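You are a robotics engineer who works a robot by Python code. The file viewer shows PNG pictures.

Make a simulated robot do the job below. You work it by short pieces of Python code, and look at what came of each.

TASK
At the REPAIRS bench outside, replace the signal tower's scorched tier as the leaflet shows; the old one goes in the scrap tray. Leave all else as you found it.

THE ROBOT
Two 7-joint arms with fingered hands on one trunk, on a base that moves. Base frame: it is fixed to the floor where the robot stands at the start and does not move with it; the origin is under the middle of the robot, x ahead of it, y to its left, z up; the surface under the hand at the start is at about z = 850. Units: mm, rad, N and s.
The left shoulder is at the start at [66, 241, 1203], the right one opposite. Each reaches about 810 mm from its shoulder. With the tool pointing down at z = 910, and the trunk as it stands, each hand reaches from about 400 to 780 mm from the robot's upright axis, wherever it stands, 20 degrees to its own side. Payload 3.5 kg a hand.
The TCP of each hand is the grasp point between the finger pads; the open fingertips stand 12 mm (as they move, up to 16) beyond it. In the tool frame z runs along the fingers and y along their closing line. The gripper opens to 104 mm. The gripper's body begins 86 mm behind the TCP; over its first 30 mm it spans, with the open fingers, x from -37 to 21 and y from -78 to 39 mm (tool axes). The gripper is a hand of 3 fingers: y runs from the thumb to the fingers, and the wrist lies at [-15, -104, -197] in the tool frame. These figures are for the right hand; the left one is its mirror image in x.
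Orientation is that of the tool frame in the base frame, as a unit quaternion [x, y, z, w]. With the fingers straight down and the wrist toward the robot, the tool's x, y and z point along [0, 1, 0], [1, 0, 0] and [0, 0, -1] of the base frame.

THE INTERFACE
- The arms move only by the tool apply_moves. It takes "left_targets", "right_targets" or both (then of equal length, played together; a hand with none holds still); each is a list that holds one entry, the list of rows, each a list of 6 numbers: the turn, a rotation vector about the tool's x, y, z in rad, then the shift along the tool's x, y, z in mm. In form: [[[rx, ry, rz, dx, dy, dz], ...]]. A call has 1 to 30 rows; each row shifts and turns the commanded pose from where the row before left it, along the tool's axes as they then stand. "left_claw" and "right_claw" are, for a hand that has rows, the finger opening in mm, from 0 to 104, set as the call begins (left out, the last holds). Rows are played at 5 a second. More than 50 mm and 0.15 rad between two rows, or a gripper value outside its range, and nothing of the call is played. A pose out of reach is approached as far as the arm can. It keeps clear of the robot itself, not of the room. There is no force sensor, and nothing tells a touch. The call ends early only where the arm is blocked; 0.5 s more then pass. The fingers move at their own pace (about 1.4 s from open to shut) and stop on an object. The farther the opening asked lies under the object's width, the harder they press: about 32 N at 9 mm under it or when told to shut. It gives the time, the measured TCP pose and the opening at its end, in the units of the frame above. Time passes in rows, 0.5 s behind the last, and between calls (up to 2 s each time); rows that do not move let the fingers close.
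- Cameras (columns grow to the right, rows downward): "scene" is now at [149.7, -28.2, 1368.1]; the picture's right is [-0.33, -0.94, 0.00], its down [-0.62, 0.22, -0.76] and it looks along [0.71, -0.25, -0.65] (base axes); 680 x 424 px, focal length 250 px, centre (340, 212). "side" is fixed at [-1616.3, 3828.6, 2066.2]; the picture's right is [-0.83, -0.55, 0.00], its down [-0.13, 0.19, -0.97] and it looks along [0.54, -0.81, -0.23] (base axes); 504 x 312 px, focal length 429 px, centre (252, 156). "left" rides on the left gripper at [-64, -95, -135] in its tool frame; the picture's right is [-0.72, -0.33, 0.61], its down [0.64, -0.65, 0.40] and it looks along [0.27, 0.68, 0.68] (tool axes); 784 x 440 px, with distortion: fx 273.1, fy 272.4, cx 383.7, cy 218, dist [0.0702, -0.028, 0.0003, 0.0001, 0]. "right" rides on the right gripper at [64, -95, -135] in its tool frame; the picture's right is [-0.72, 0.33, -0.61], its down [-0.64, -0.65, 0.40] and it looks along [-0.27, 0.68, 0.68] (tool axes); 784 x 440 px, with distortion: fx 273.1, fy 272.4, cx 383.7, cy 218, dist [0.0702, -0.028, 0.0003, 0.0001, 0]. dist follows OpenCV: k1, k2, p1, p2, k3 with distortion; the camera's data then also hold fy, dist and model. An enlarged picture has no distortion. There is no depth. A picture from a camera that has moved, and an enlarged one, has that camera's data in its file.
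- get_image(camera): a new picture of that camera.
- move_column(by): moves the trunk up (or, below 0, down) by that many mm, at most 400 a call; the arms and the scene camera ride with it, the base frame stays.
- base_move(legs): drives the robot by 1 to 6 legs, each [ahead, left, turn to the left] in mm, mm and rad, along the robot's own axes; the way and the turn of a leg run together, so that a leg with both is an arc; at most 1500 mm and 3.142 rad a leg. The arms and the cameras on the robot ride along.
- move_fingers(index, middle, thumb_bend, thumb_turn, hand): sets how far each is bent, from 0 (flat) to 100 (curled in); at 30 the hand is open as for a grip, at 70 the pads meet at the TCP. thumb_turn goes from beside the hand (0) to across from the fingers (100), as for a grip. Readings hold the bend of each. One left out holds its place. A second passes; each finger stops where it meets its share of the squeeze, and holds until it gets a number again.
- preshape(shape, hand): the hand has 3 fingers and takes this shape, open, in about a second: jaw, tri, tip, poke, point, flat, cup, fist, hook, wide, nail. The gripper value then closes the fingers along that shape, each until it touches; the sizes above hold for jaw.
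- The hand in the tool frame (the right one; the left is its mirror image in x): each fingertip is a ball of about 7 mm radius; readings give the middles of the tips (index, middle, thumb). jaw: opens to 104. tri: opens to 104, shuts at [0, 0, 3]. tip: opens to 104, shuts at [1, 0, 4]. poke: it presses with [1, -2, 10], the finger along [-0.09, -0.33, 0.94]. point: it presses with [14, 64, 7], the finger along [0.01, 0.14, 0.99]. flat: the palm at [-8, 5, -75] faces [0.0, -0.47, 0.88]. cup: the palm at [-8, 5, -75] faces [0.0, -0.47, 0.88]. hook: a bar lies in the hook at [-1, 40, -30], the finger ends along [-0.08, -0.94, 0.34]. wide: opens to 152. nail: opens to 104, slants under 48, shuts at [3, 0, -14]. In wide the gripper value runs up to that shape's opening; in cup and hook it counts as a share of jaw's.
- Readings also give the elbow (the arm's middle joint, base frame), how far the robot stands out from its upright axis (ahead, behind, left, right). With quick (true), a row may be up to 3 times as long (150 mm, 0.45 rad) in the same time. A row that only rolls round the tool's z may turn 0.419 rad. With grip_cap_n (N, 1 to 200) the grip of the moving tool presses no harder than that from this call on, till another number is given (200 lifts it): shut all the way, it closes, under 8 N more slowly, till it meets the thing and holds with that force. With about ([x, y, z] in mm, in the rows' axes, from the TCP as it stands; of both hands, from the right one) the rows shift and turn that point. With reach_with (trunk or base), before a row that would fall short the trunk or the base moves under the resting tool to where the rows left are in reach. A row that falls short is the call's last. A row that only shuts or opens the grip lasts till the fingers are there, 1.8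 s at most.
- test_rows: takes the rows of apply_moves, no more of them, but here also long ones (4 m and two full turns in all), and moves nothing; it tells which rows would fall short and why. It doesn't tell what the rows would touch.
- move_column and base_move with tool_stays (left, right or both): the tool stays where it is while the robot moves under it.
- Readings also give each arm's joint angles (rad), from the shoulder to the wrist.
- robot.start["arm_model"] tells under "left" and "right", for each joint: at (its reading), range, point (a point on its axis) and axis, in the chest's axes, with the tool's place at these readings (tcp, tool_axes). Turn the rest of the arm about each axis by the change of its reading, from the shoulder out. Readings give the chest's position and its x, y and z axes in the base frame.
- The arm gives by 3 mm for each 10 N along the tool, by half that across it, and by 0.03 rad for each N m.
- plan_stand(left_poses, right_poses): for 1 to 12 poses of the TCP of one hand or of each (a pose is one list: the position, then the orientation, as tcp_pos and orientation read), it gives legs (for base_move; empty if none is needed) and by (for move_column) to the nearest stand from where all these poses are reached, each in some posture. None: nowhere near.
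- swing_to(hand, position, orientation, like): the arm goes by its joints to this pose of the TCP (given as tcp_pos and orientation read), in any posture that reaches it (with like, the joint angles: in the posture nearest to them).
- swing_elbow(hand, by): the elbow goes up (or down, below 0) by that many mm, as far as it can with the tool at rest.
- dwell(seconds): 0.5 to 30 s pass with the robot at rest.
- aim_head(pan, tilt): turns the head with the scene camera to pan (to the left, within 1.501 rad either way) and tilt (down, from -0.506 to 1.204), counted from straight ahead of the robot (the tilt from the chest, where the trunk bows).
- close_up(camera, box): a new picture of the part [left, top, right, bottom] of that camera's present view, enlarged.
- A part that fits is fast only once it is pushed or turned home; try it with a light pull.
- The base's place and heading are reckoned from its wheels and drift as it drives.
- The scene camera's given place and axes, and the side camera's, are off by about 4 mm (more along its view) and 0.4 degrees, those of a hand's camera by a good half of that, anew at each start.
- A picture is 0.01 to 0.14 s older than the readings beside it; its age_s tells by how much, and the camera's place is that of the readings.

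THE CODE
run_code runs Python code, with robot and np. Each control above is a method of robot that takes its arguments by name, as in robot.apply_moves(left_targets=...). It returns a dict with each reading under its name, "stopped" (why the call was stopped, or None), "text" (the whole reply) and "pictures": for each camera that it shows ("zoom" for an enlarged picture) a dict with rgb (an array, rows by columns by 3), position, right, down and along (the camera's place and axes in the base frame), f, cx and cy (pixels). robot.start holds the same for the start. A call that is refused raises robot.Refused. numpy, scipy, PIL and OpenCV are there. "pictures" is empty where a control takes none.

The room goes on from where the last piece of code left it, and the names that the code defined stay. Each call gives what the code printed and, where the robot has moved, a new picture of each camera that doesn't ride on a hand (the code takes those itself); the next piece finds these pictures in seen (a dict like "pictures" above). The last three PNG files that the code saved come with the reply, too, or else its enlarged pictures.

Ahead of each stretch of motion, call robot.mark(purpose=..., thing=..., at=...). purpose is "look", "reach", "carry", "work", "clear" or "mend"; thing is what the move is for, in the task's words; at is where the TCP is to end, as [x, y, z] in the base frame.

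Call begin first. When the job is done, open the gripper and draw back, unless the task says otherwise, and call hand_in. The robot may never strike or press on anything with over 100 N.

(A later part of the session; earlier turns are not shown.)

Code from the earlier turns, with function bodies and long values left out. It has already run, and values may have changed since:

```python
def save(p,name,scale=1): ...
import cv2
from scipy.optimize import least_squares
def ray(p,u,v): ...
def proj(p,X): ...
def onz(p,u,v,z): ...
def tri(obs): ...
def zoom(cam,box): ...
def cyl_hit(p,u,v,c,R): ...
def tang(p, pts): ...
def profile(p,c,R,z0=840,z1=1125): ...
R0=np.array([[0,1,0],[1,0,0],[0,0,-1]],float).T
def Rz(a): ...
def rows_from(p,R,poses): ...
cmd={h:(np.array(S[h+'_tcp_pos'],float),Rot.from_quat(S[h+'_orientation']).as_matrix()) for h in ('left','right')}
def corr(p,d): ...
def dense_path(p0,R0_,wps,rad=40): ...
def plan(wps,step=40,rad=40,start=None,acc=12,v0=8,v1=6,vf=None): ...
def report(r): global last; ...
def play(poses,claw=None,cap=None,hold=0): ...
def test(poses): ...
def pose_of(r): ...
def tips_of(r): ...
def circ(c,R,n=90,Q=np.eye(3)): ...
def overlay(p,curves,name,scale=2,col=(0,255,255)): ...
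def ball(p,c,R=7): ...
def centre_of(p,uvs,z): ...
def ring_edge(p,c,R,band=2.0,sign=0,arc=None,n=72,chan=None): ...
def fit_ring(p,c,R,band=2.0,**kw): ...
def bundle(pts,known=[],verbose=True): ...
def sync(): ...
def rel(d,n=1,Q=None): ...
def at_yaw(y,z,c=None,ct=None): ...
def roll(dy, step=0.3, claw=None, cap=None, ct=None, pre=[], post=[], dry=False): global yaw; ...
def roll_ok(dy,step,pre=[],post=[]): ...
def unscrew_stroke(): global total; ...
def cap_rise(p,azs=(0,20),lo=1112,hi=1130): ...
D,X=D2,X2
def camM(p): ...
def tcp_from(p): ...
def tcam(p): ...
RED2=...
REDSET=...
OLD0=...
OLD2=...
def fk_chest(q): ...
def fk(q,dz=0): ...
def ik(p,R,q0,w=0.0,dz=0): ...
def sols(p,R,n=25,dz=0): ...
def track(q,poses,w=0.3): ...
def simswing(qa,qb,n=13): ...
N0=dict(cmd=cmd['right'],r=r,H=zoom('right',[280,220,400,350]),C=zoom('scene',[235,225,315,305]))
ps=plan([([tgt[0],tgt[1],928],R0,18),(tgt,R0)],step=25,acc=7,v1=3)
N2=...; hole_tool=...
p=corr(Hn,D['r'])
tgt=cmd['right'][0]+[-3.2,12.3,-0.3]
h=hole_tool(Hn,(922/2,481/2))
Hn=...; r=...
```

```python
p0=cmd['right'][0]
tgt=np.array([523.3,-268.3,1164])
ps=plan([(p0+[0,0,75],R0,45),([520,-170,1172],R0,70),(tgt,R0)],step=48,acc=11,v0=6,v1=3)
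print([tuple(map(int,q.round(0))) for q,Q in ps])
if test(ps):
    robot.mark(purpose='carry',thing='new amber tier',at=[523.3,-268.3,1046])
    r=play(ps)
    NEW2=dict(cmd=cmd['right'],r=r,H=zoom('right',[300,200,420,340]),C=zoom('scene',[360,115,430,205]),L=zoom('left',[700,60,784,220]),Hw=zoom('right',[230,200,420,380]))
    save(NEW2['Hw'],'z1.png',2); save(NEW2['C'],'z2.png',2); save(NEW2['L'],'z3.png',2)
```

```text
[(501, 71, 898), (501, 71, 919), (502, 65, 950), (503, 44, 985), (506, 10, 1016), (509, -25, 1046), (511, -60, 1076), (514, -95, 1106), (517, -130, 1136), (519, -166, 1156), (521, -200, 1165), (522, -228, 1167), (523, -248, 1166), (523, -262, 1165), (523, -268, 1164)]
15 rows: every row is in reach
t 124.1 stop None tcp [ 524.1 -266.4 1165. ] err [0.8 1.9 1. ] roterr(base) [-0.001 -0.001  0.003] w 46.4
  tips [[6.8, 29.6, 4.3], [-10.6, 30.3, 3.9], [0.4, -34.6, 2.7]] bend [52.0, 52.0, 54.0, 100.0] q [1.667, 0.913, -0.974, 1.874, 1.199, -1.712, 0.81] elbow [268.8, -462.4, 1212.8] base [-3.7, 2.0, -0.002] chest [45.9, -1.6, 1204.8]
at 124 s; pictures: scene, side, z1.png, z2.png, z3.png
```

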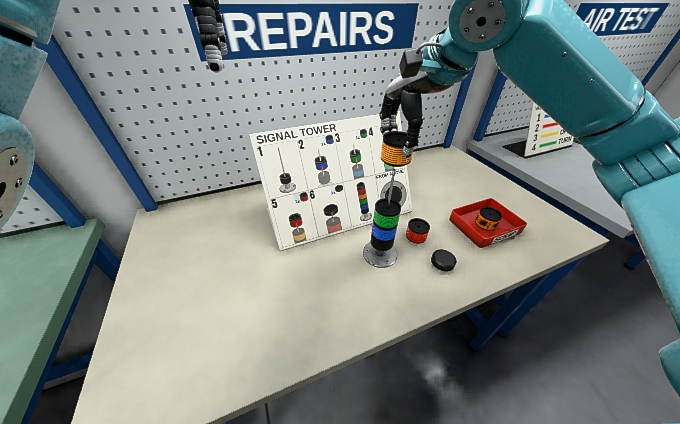

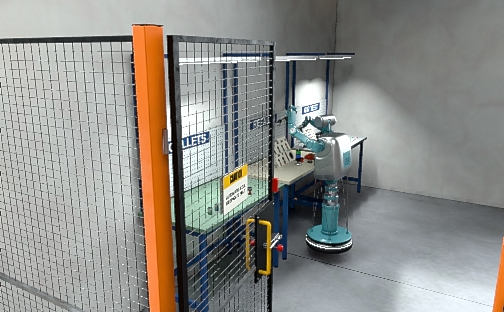

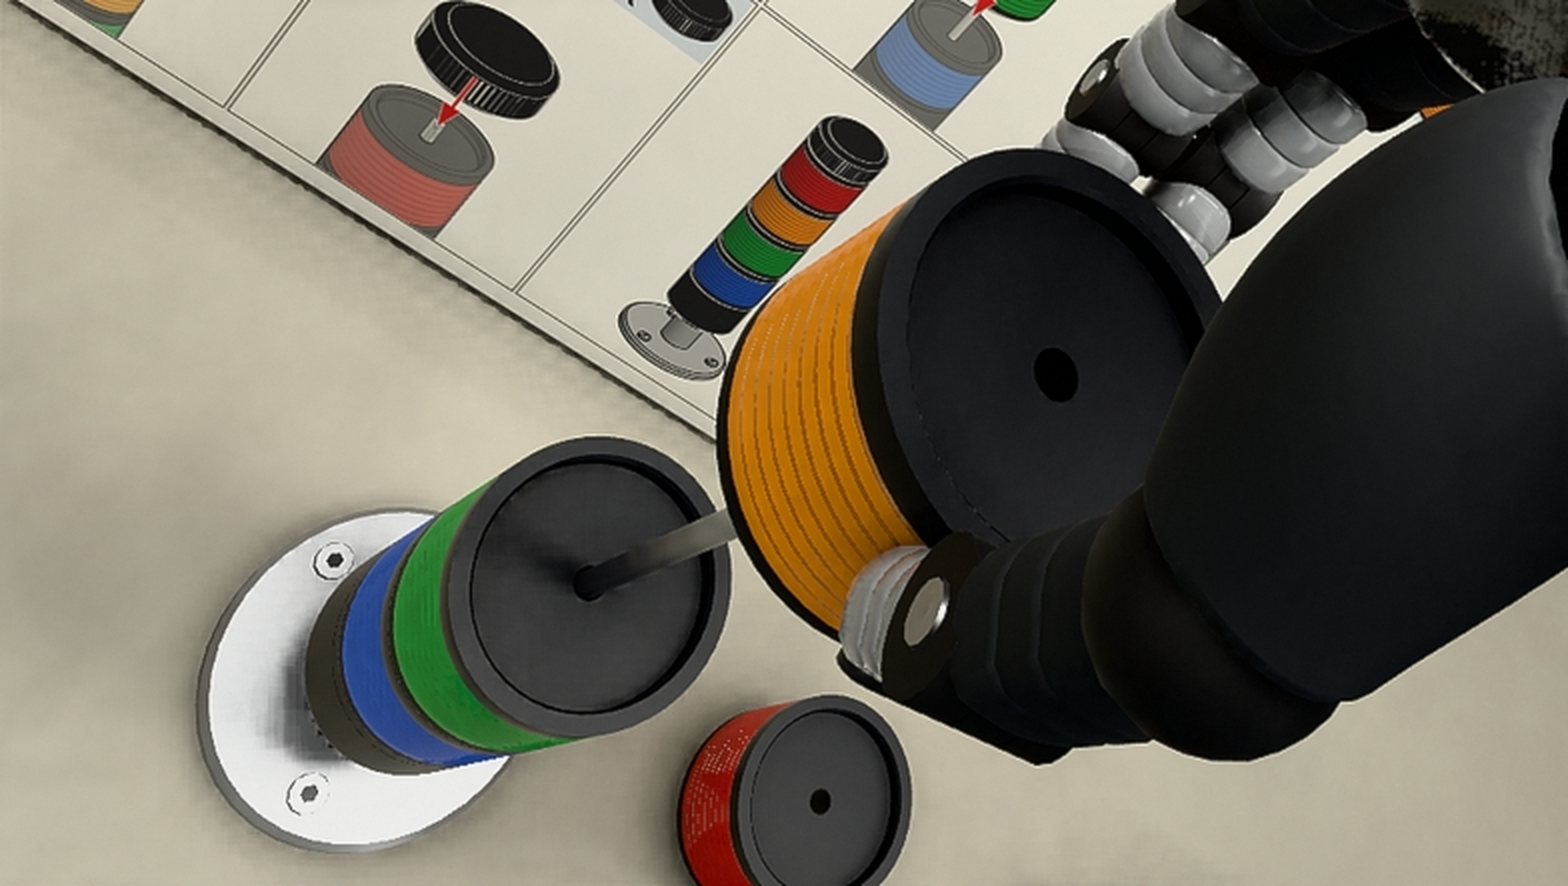

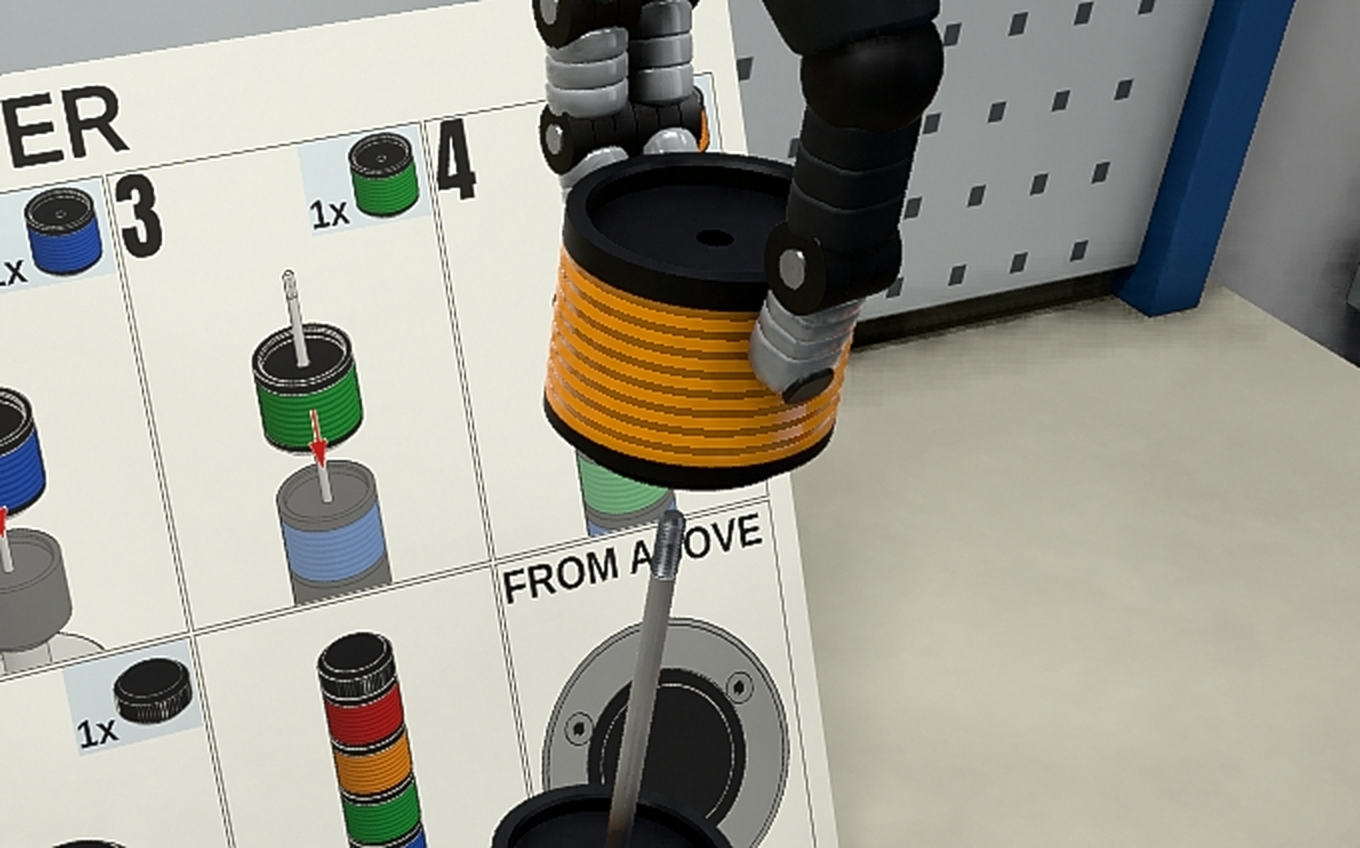

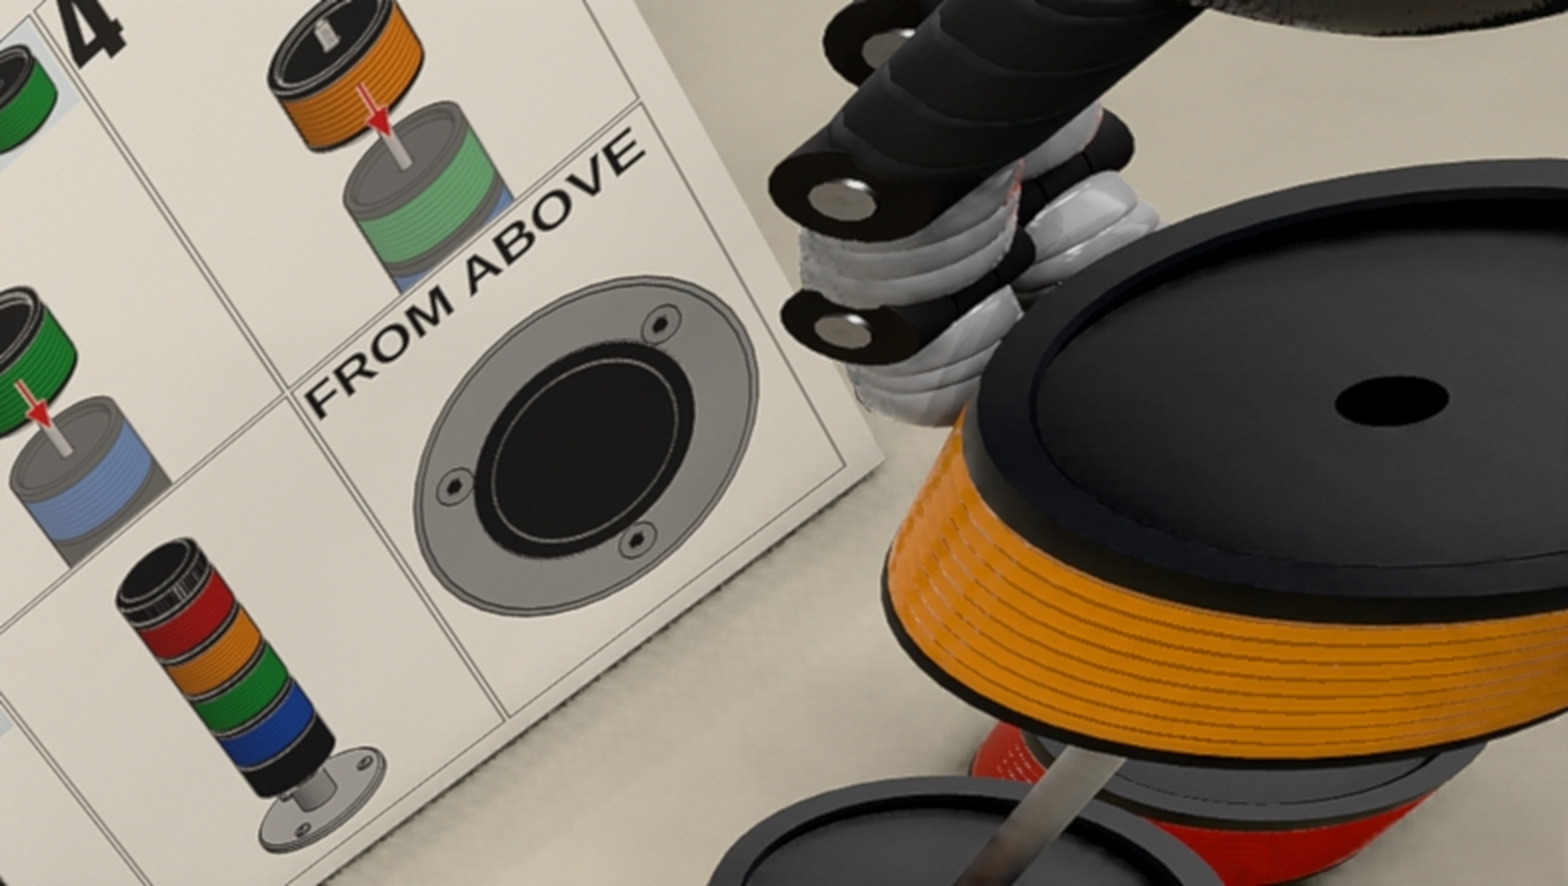

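```python
ROD=np.array([521.5,-269.5])
def samp(g,uv): return cv2.remap(g,uv[:,0:1].astype(np.float32),uv[:,1:2].astype(np.float32),cv2.INTER_CUBIC)[:,0]
def latdir(p):
    d=ROD-p['position'][:2]; d/=np.linalg.norm(d); return np.array([-d[1],d[0],0]),np.array([d[0],d[1],0])
def rod_off(p,z0,z1,w=6.0,c=None):
    n,_=latdir(p); g=cv2.GaussianBlur(p['rgb'].astype(np.float32),(0,0),0.7); s=np.arange(-7,7.01,0.05); out=[]
    for z in np.arange(z0,z1,1.0):
        uv=proj(p,np.r_[ROD,z]+s[:,None]*n)
        if uv.min()<1 or uv[:,0].max()>g.shape[1]-2 or uv[:,1].max()>g.shape[0]-2: continue
        d=np.linalg.norm(np.gradient(samp(g,uv),axis=0),axis=1); d=np.sqrt(d); k=int(round(w/0.05))
        sc_=d[:-k]*d[k:]; i=np.argmax(sc_); out.append((z,s[i]+w/2))
    out=np.array(out); return out
def ring_fit_fixedR(p,c,R,band,arc=None,sign=0,chan=None):
    c=np.array(c,float)
    for b in (band,0.8):
        uvs=ring_edge(p,c,R,b,arc=arc,sign=sign,n=120,chan=chan); W=np.array([onz(p,u,v,c[2]) for u,v in uvs])
        s=least_squares(lambda x:np.linalg.norm(W[:,:2]-x[:2],axis=1)-R,c[:2],loss='cauchy',f_scale=0.15); c[:2]=s.x
    return c,np.median(np.abs(s.fun))
def front(p,half=80):
    a0=np.arctan2(*(p['position'][:2]-ROD)[::-1])
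    return lambda a: abs((a-a0+np.pi)%(2*np.pi)-np.pi)<np.radians(half)
def align(REC,zt,uvs,zlo,show=True):
    res={}
    for k,cam,(z0,z1) in (('C','s',(1075,1092)),('Hw','r',(zlo+14,zlo+45)),('L','l',(zlo+25,zlo+50))):
        if k not in REC: continue
        p=corr(REC[k],D[cam]); n,d=latdir(p)
        ro=rod_off(p,z0,z1); o=np.median(ro[:,1]); sl=np.polyfit(ro[:,0],ro[:,1],1)[0]
        h=fit_ring(p,onz(p,*uvs[k],zt-5.5),3.5,1.5,chan=lambda g:np.sqrt(g.mean(2)+1))
        b=ring_fit_fixedR(p,np.r_[h[0][:2],zt-42],29,2.5,arc=front(p,70))
        print(k,'rod off %.2f (mad %.2f slope %.3f)'%(o,np.median(abs(ro[:,1]-o)),sl),'hole',h[0],'r %.2f res %.2f'%(h[1],h[2]),'lat %.2f'%((h[0]-np.r_[ROD,0])@n-o),'| bottom',b[0],'res %.2f'%b[1],'lat %.2f'%((b[0]-np.r_[ROD,0])@n-o),'n',n[:2])
        res[k]=(n[:2],(h[0]-np.r_[ROD,0])@n-o,(b[0]-np.r_[ROD,0])@n-o)
        if show: overlay(p,[circ(h[0],h[1]),circ(b[0],29),np.array([np.r_[ROD,z]+n*(s+e) for z,s in ro for e in (-3,3)])],'a%s.png'%k)
    A=np.array([v[0] for v in res.values()])
    top=np.linalg.lstsq(A,[v[1] for v in res.values()],rcond=None)[0]; bot=np.linalg.lstsq(A,[v[2] for v in res.values()],rcond=None)[0]
    print('top off',top,'bottom off',bot); return top,bot
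print('OLD'); 
try: align(OLD2,1176,{'C':(728/2,226/2),'Hw':(1059/2,379/2),'L':(1420/2,400/2)},1009.8,show=False)
except Exception as ex: print(ex)
print('NEW'); align(NEW2,1174,{'C':(715/2,237/2),'Hw':(1056/2,375/2),'L':(1392/2,400/2)},1009.8)
```

```text
OLD
C rod off -0.05 (mad 0.20 slope -0.148) hole [ 521.878 -271.468 1170.5  ] r 3.40 res 0.11 lat -1.39 | bottom [ 520.327 -268.97  1134.   ] res 0.20 lat -0.15 n [0.548 0.836]
Hw rod off -0.15 (mad 0.20 slope 0.005) hole [ 521.219 -270.746 1170.5  ] r 3.49 res 0.05 lat -1.03 | bottom [ 520.951 -269.978 1134.   ] res 0.06 lat -0.56 n [0.579 0.815]
L rod off -0.63 (mad 0.07 slope -0.003) hole [ 521.113 -268.056 1170.5  ] r 3.87 res 0.43 lat 0.67 | bottom [ 520.489 -269.947 1134.   ] res 0.05 lat -0.47 n [0.959 0.285]
top off [ 1.429 -2.443] bottom off [-0.475 -0.099]
NEW
C rod off 0.10 (mad 0.20 slope -0.187) hole [ 523.022 -269.448 1168.5  ] r 3.47 res 0.11 lat 0.78 | bottom [ 520.904 -267.4   1132.   ] res 0.45 lat 1.33 n [0.548 0.836]
Hw rod off 0.10 (mad 0.15 slope -0.003) hole [ 522.084 -268.481 1168.5  ] r 3.49 res 0.05 lat 1.07 | bottom [ 521.38  -268.175 1132.   ] res 0.05 lat 0.90 n [0.592 0.806]
L rod off -0.65 (mad 0.05 slope -0.004) hole [ 521.244 -268.506 1168.5  ] r 3.40 res 0.04 lat 0.69 | bottom [ 521.07  -268.406 1132.   ] res 0.03 lat 0.55 n [0.959 0.284]
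top off [0.502 0.769] bottom off [0.188 1.233]
at 124 s; pictures: aC.png, aHw.png, aL.png
```

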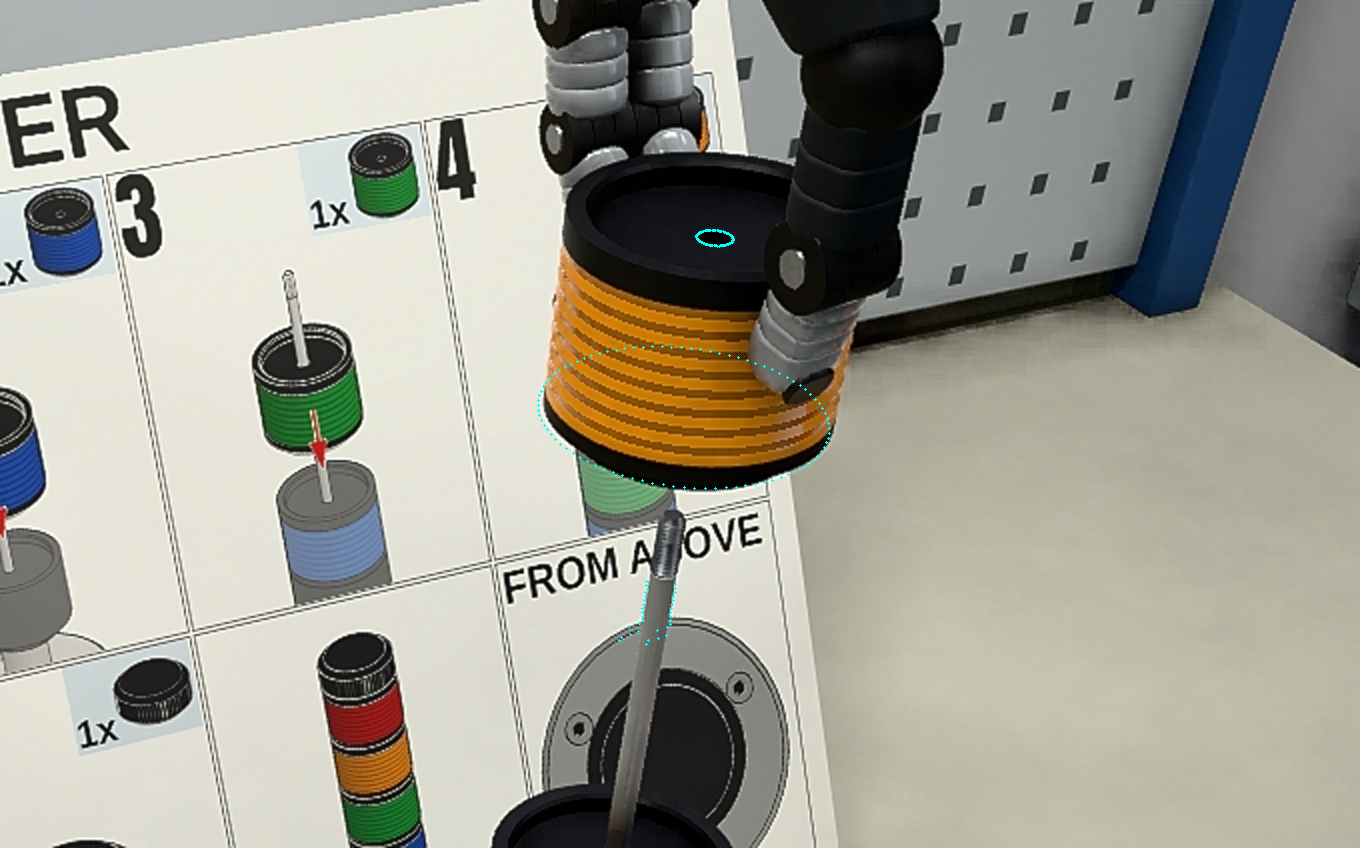

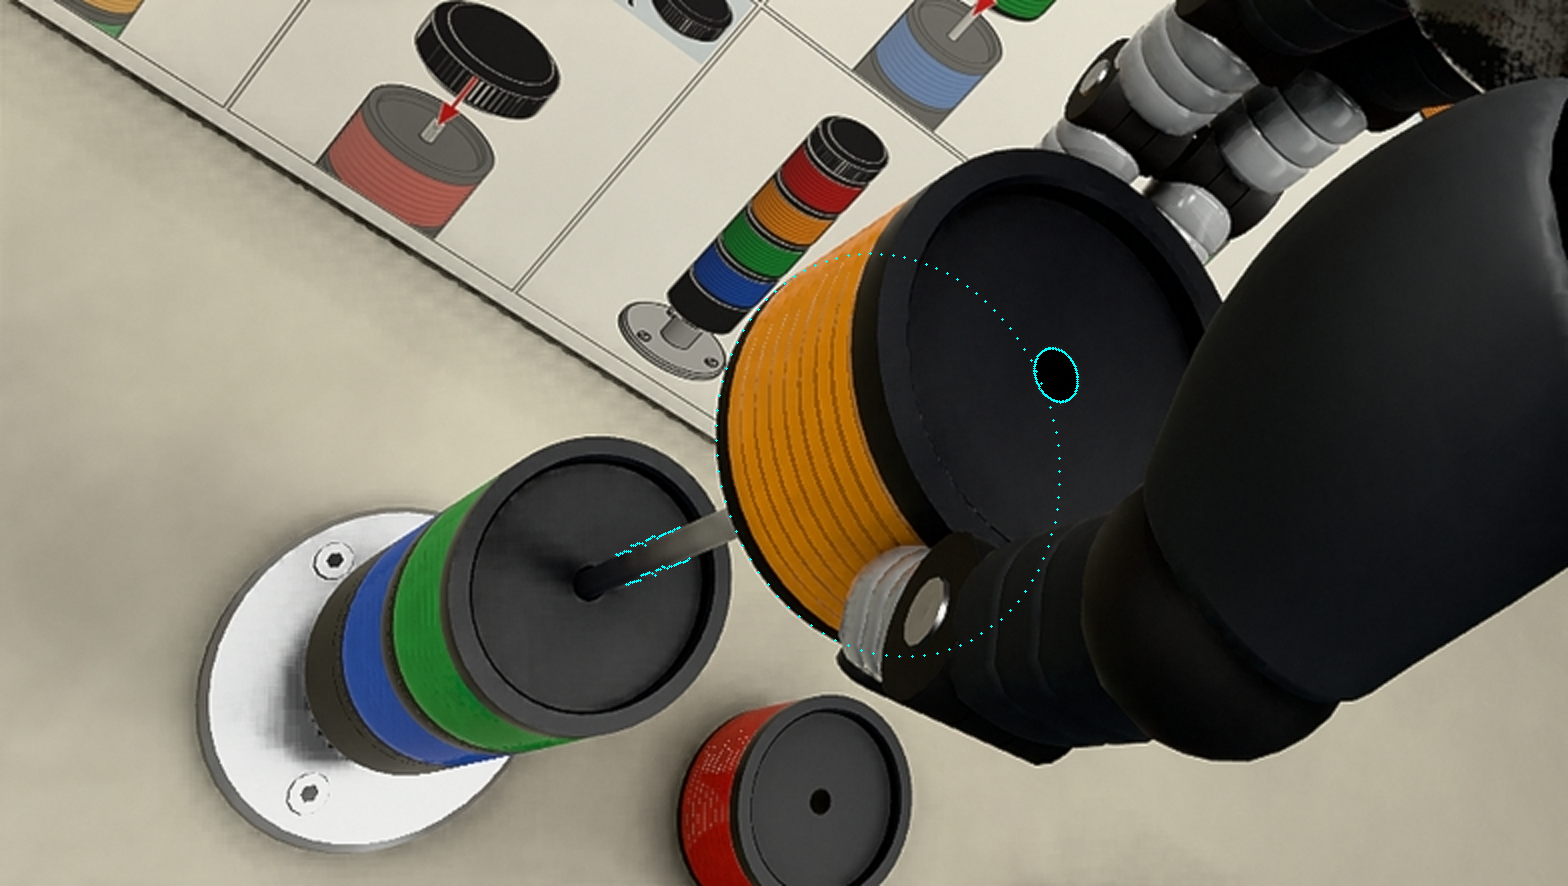

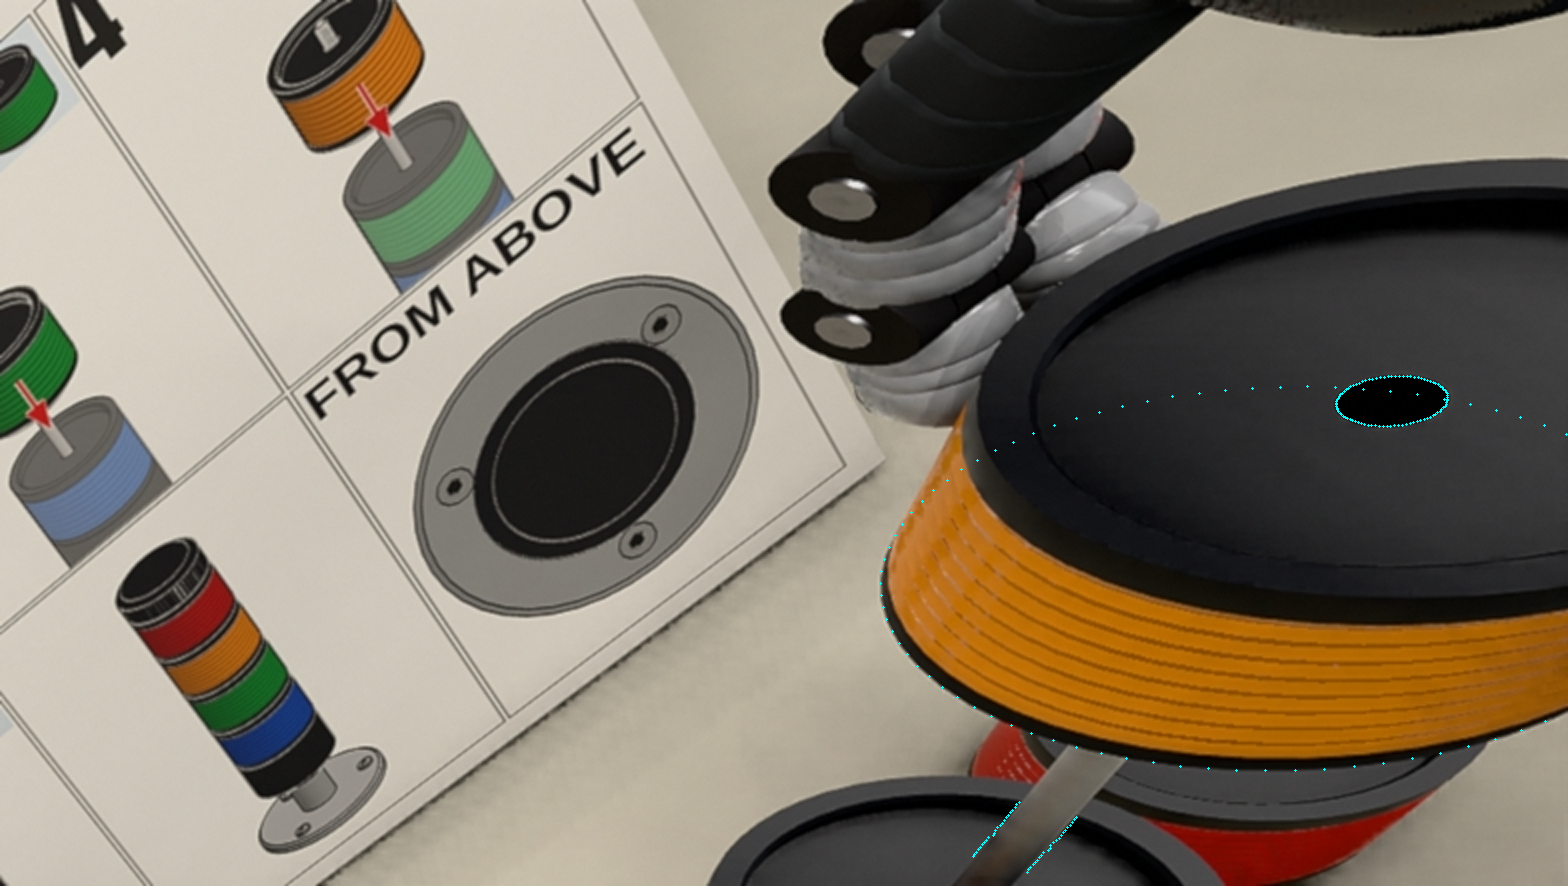

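```python
p0=cmd['right'][0]+[-0.4,-0.9,0]
robot.mark(purpose='carry',thing='new amber tier',at=[p0[0],p0[1],1046])
r=play([(p0-[0,0,dz],R0) for dz in (5,11,16,20,23.5,27)])
NEW3=dict(cmd=cmd['right'],r=r,C=zoom('scene',[360,115,430,205]),L=zoom('left',[700,60,784,220]),Hw=zoom('right',[230,200,420,380]))
print(hole_tool(NEW2['Hw'],(1056/2,375/2)),hole_tool(NEW3['Hw'],(1056/2,375/2)))
save(NEW3['Hw'],'z1.png',1.5); save(NEW3['C'],'z2.png',2)
```

```text
t 125.7 stop None tcp [ 522.1 -268.2 1136.5] err [-0.8  1.  -0.5] roterr(base) [-0.006 -0.006  0.003] w 46.2
  tips [[6.8, 29.6, 4.3], [-10.6, 30.3, 3.9], [0.4, -34.6, 2.7]] bend [52.0, 52.0, 55.0, 100.0] q [1.597, 0.953, -0.983, 1.934, 1.168, -1.658, 0.834] elbow [261.1, -474.1, 1198.1] base [-3.6, 2.0, -0.002] chest [46.4, -1.6, 1204.7]
(array([-2.935, -2.516, -4.5  ]), np.float64(3.513536025305943), np.float64(0.05173675150767276), array([527.81 , 186.925])) (array([-3.24 , -2.122, -4.5  ]), np.float64(3.509783302449056), np.float64(0.040815783346239476), array([529.188, 186.398]))
at 126 s; pictures: scene, side, z1.png, z2.png
```

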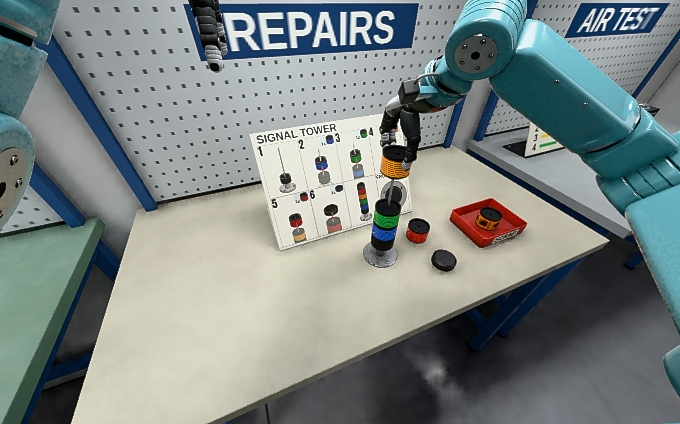

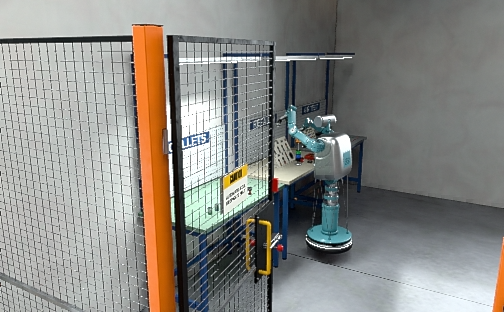

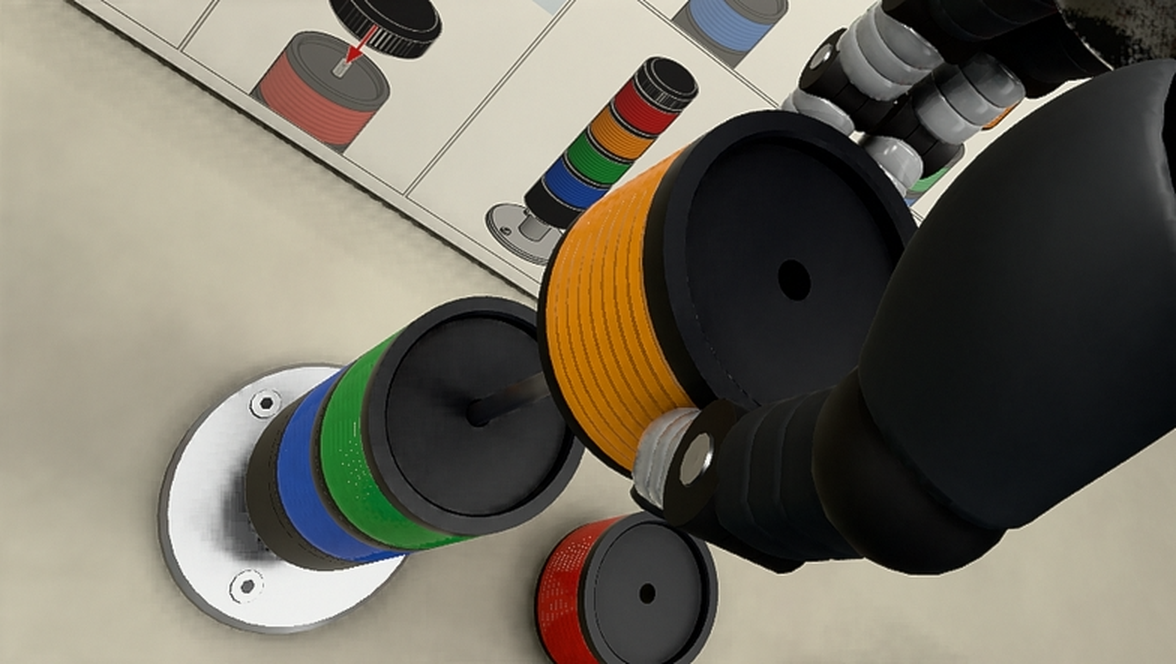

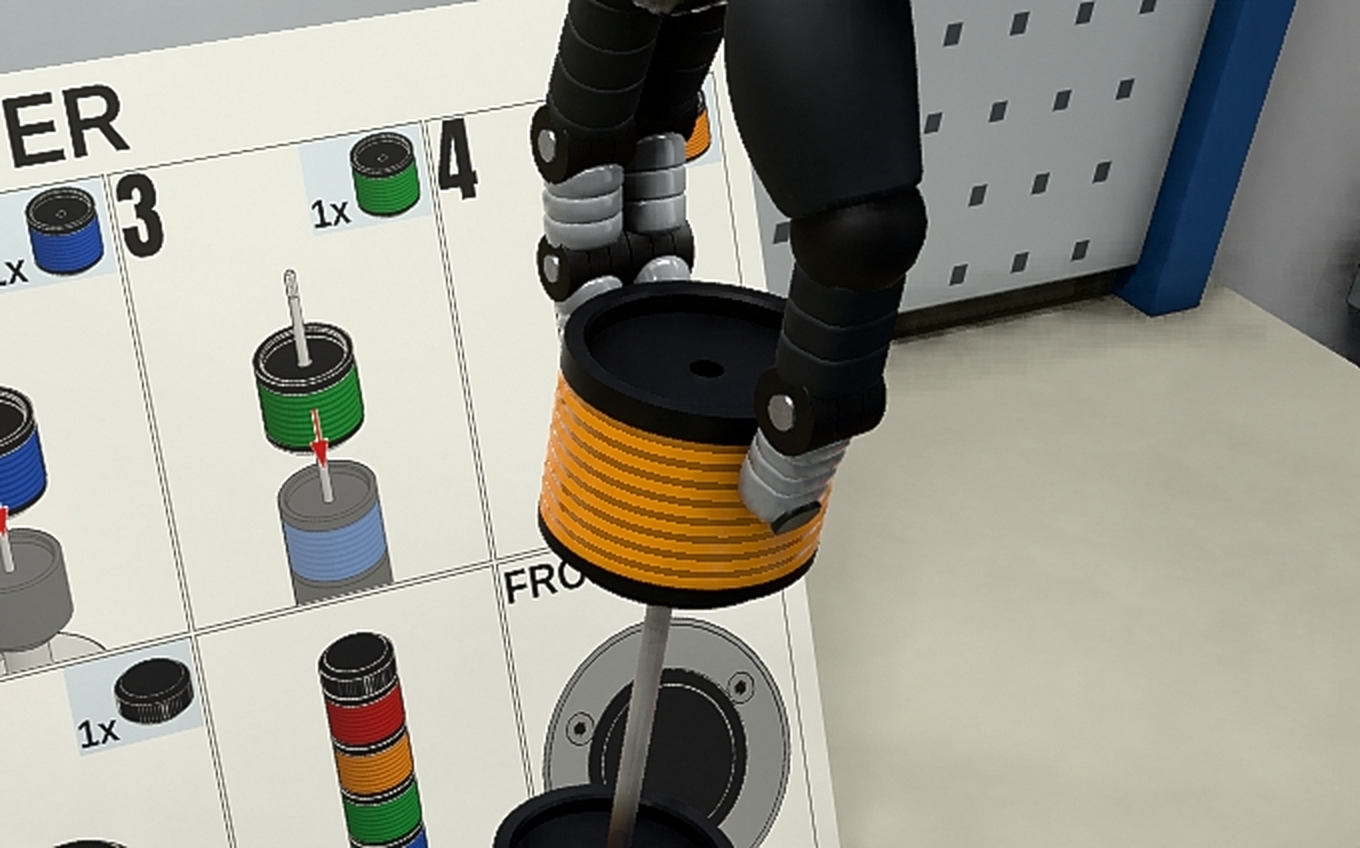

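```python
p0=cmd['right'][0]
robot.mark(purpose='carry',thing='new amber tier',at=[p0[0],p0[1],1047])
r=play(plan([([p0[0],p0[1],1044.5],R0)],step=12,v0=5,v1=1.5,acc=2.5))
NEW4=dict(cmd=cmd['right'],r=r,C=zoom('scene',[355,165,420,235]),H=zoom('right',[300,200,420,340]))
for p in (corr(NEW4['C'],D['s']),corr(NEW4['H'],D['r'])): print(profile(p,ROD,29.3))
print(profile(corr(OLD0['C'],D['s']),ROD,29.3))
save(NEW4['H'],'z1.png',2); save(NEW4['C'],'z2.png',2)
```

```text
t 128.4 stop None tcp [ 524.6 -268.6 1047.1] err [1.7 0.6 2.6] roterr(base) [-0.004 -0.004  0.003] w 46.1
  tips [[6.8, 29.6, 4.3], [-10.6, 30.3, 3.9], [-0.7, -35.7, 3.3]] bend [52.0, 53.0, 55.0, 100.0] q [1.405, 1.021, -1.066, 2.018, 1.019, -1.466, 0.902] elbow [239.8, -486.4, 1163.6] base [-3.7, 2.0, -0.002] chest [45.5, -1.4, 1204.8]
[ 951.5  966.5  976.  1008.5 1018.  1051. ]
[ 935.5  967.5  977.5 1009.5 1019.5 1052. ]
[ 999.  1008.5 1018.  1051. ]
at 128 s; pictures: scene, side, z1.png, z2.png
```

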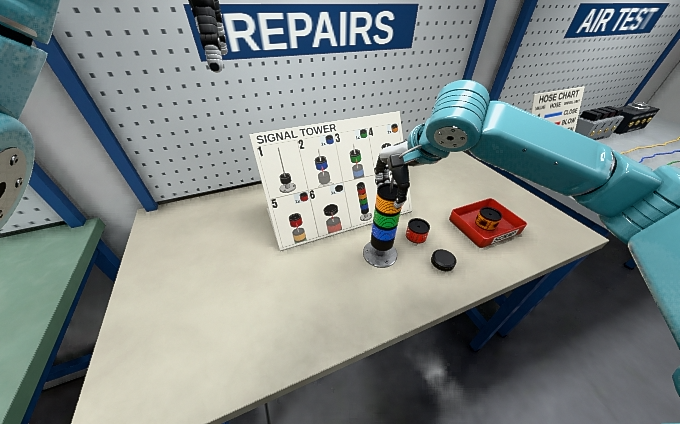

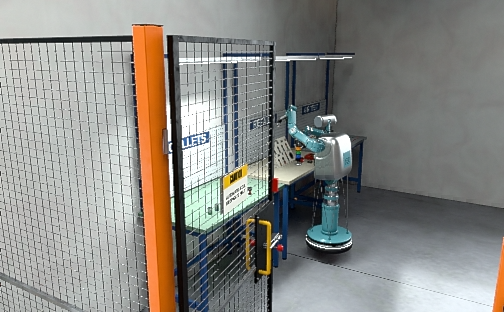

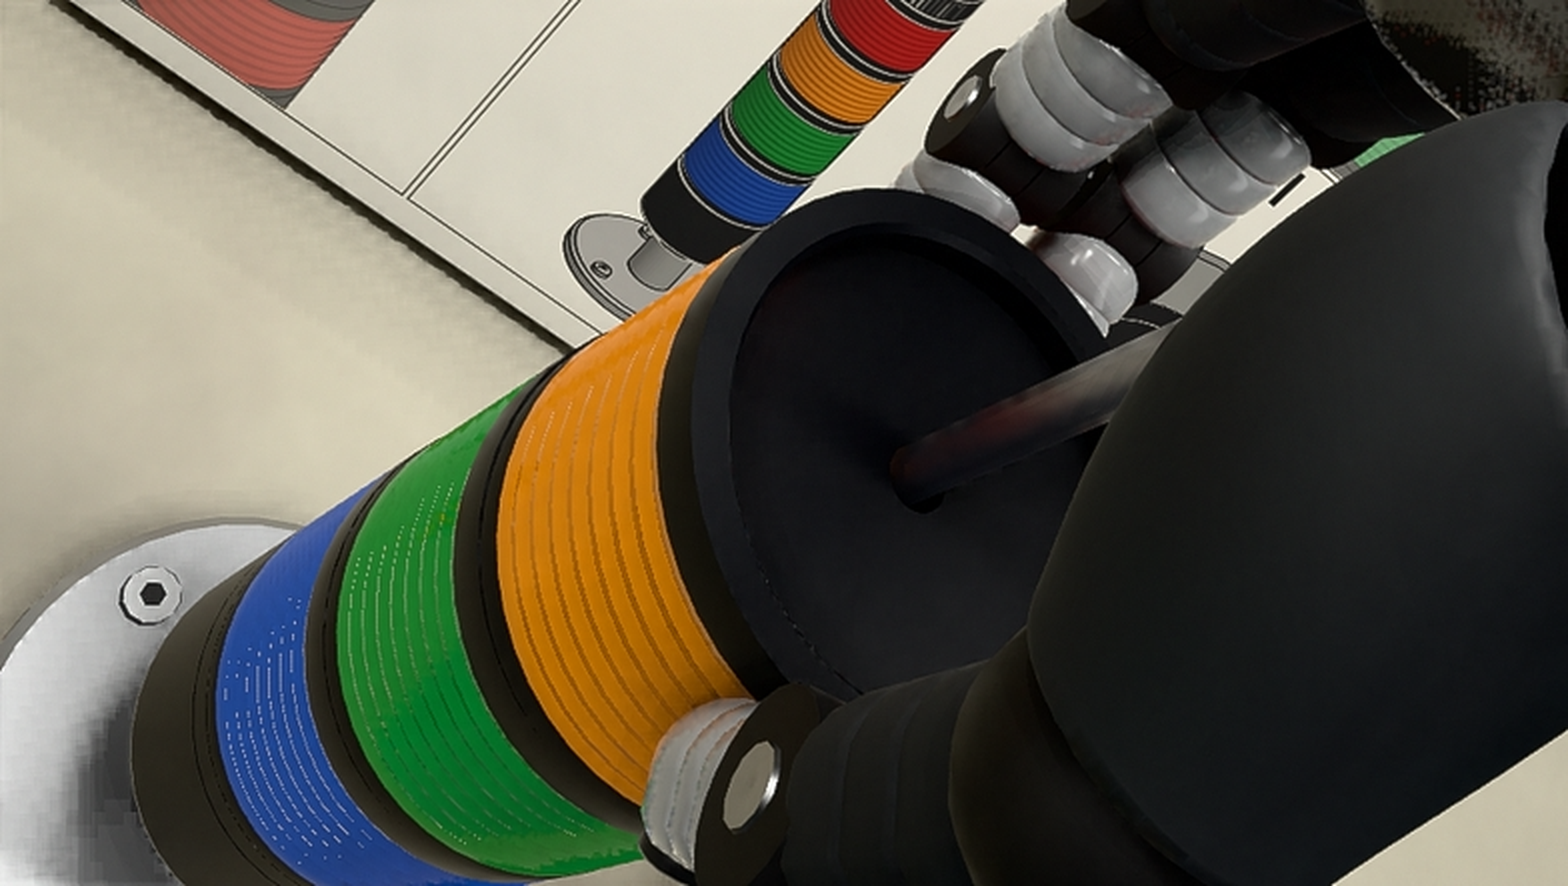

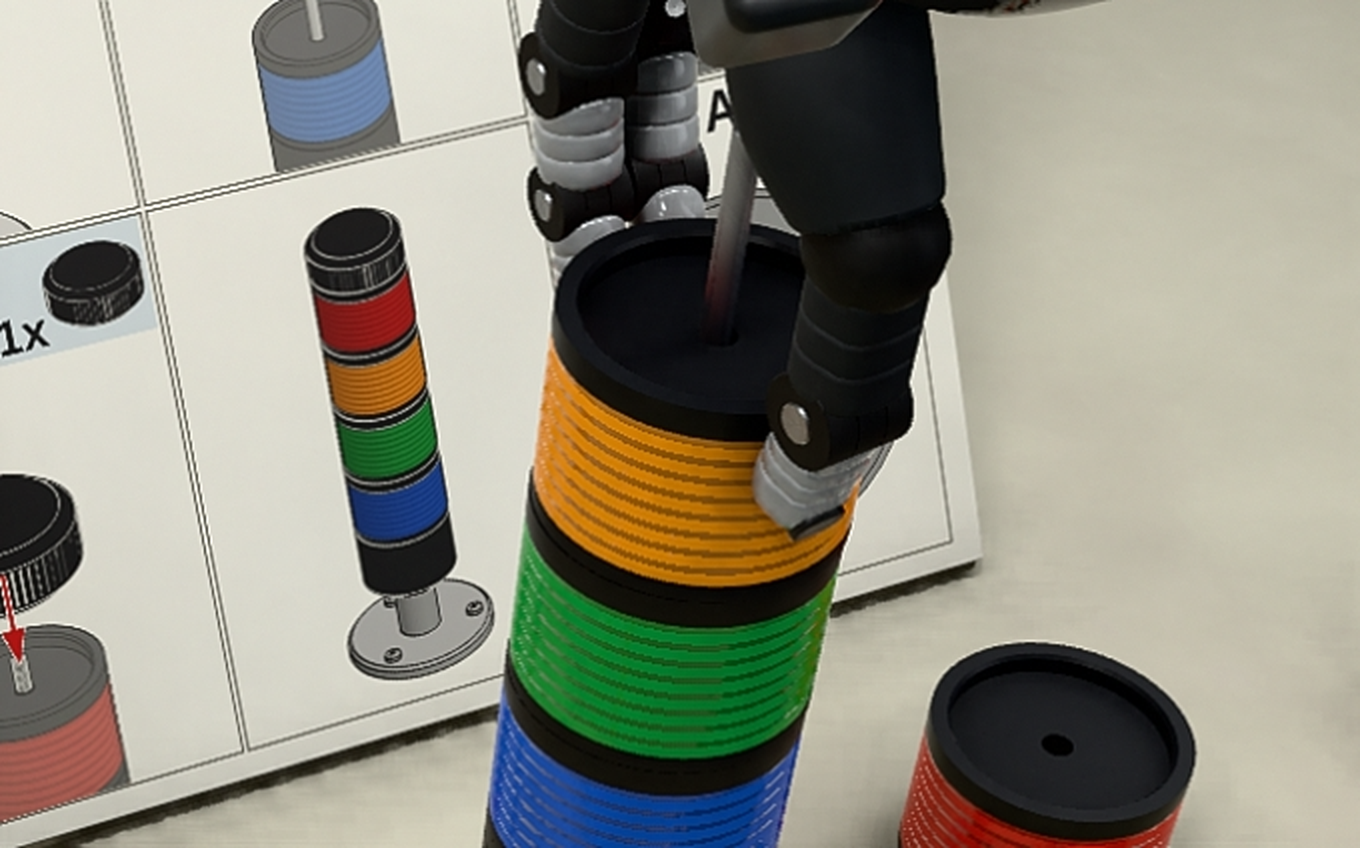

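```python
p=corr(NEW2['Hw'],D['r']); hr=fit_ring(p,onz(p,820/2,801/2,891.5),3.5,1.5)[0]; print(hr)
p=corr(NEW4['C'],D['s']); print(onz(p,1058/2,745/2,891.5))
p0=cmd['right'][0]
tgt=np.array([hr[0]+2.2,hr[1]+2.6,925])
ps=plan([([p0[0],p0[1],1100],R0,25),([tgt[0],tgt[1],1095],R0,60),(tgt,R0)],step=45,acc=11,v0=6,v1=5)
print([tuple(map(int,q.round(0))) for q,Q in ps])
if test(ps):
    robot.mark(purpose='clear',thing='new amber tier',at=[p0[0],p0[1],1100])
    r=play([],claw=86,hold=1)
    robot.mark(purpose='reach',thing='red tier',at=[tgt[0],tgt[1],887])
    r=play(ps)
    Hn=zoom('right',[280,220,400,350]); save(Hn,'z1.png',2)
    p=corr(Hn,D['r']); print(fit_ring(p,hr,3.5,2.5))
    print(fit_ring(tcam(Hn),[-2.6,-2.2,33.5],3.5,2.5))
```

```text
[ 543.674 -392.391  891.5  ]
[ 544.651 -392.754  891.5  ]
[(523, -269, 1056), (523, -269, 1078), (527, -289, 1099), (535, -331, 1097), (542, -372, 1084), (546, -389, 1044), (546, -390, 1005), (546, -390, 974), (546, -390, 950), (546, -390, 934), (546, -390, 925)]
11 rows: every row is in reach
t 130.0 stop None tcp [ 524.6 -268.4 1044.8] err [1.7 0.8 0.3] roterr(base) [-0.004  0.001  0.   ] w 86.7
  tips [[6.0, 50.4, 3.9], [-11.2, 50.0, 3.6], [0.1, -51.1, 3.4]] bend [37.0, 37.0, 37.0, 98.0] q [1.403, 1.021, -1.068, 2.018, 1.019, -1.464, 0.902] elbow [239.1, -482.6, 1164.3] base [-3.7, 2.0, -0.002] chest [45.9, -1.6, 1204.7]
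t 132.6 stop None tcp [ 545.6 -389.4  925.9] err [-0.274  0.391  0.9  ] roterr(base) [-0.004  0.001  0.   ] w 85.6
  tips [[6.0, 50.4, 3.9], [-11.2, 50.0, 3.6], [0.1, -51.1, 3.4]] bend [37.0, 37.0, 38.0, 98.0] q [1.129, 1.203, -1.11, 1.749, 1.004, -0.977, 0.618] elbow [184.9, -513.3, 1142.6] base [-3.7, 2.0, -0.002] chest [46.2, 0.5, 1204.0]
(array([ 545.263, -392.746,  891.5  ]), np.float64(3.537669488626611), np.float64(0.034819954347320436), array([429.252, 240.699]))
(array([-4.747, -2.527, 33.5  ]), np.float64(3.4981306486761765), np.float64(0.026192272108989778), array([429.26 , 240.685]))
at 133 s; pictures: scene, side, z1.png
```

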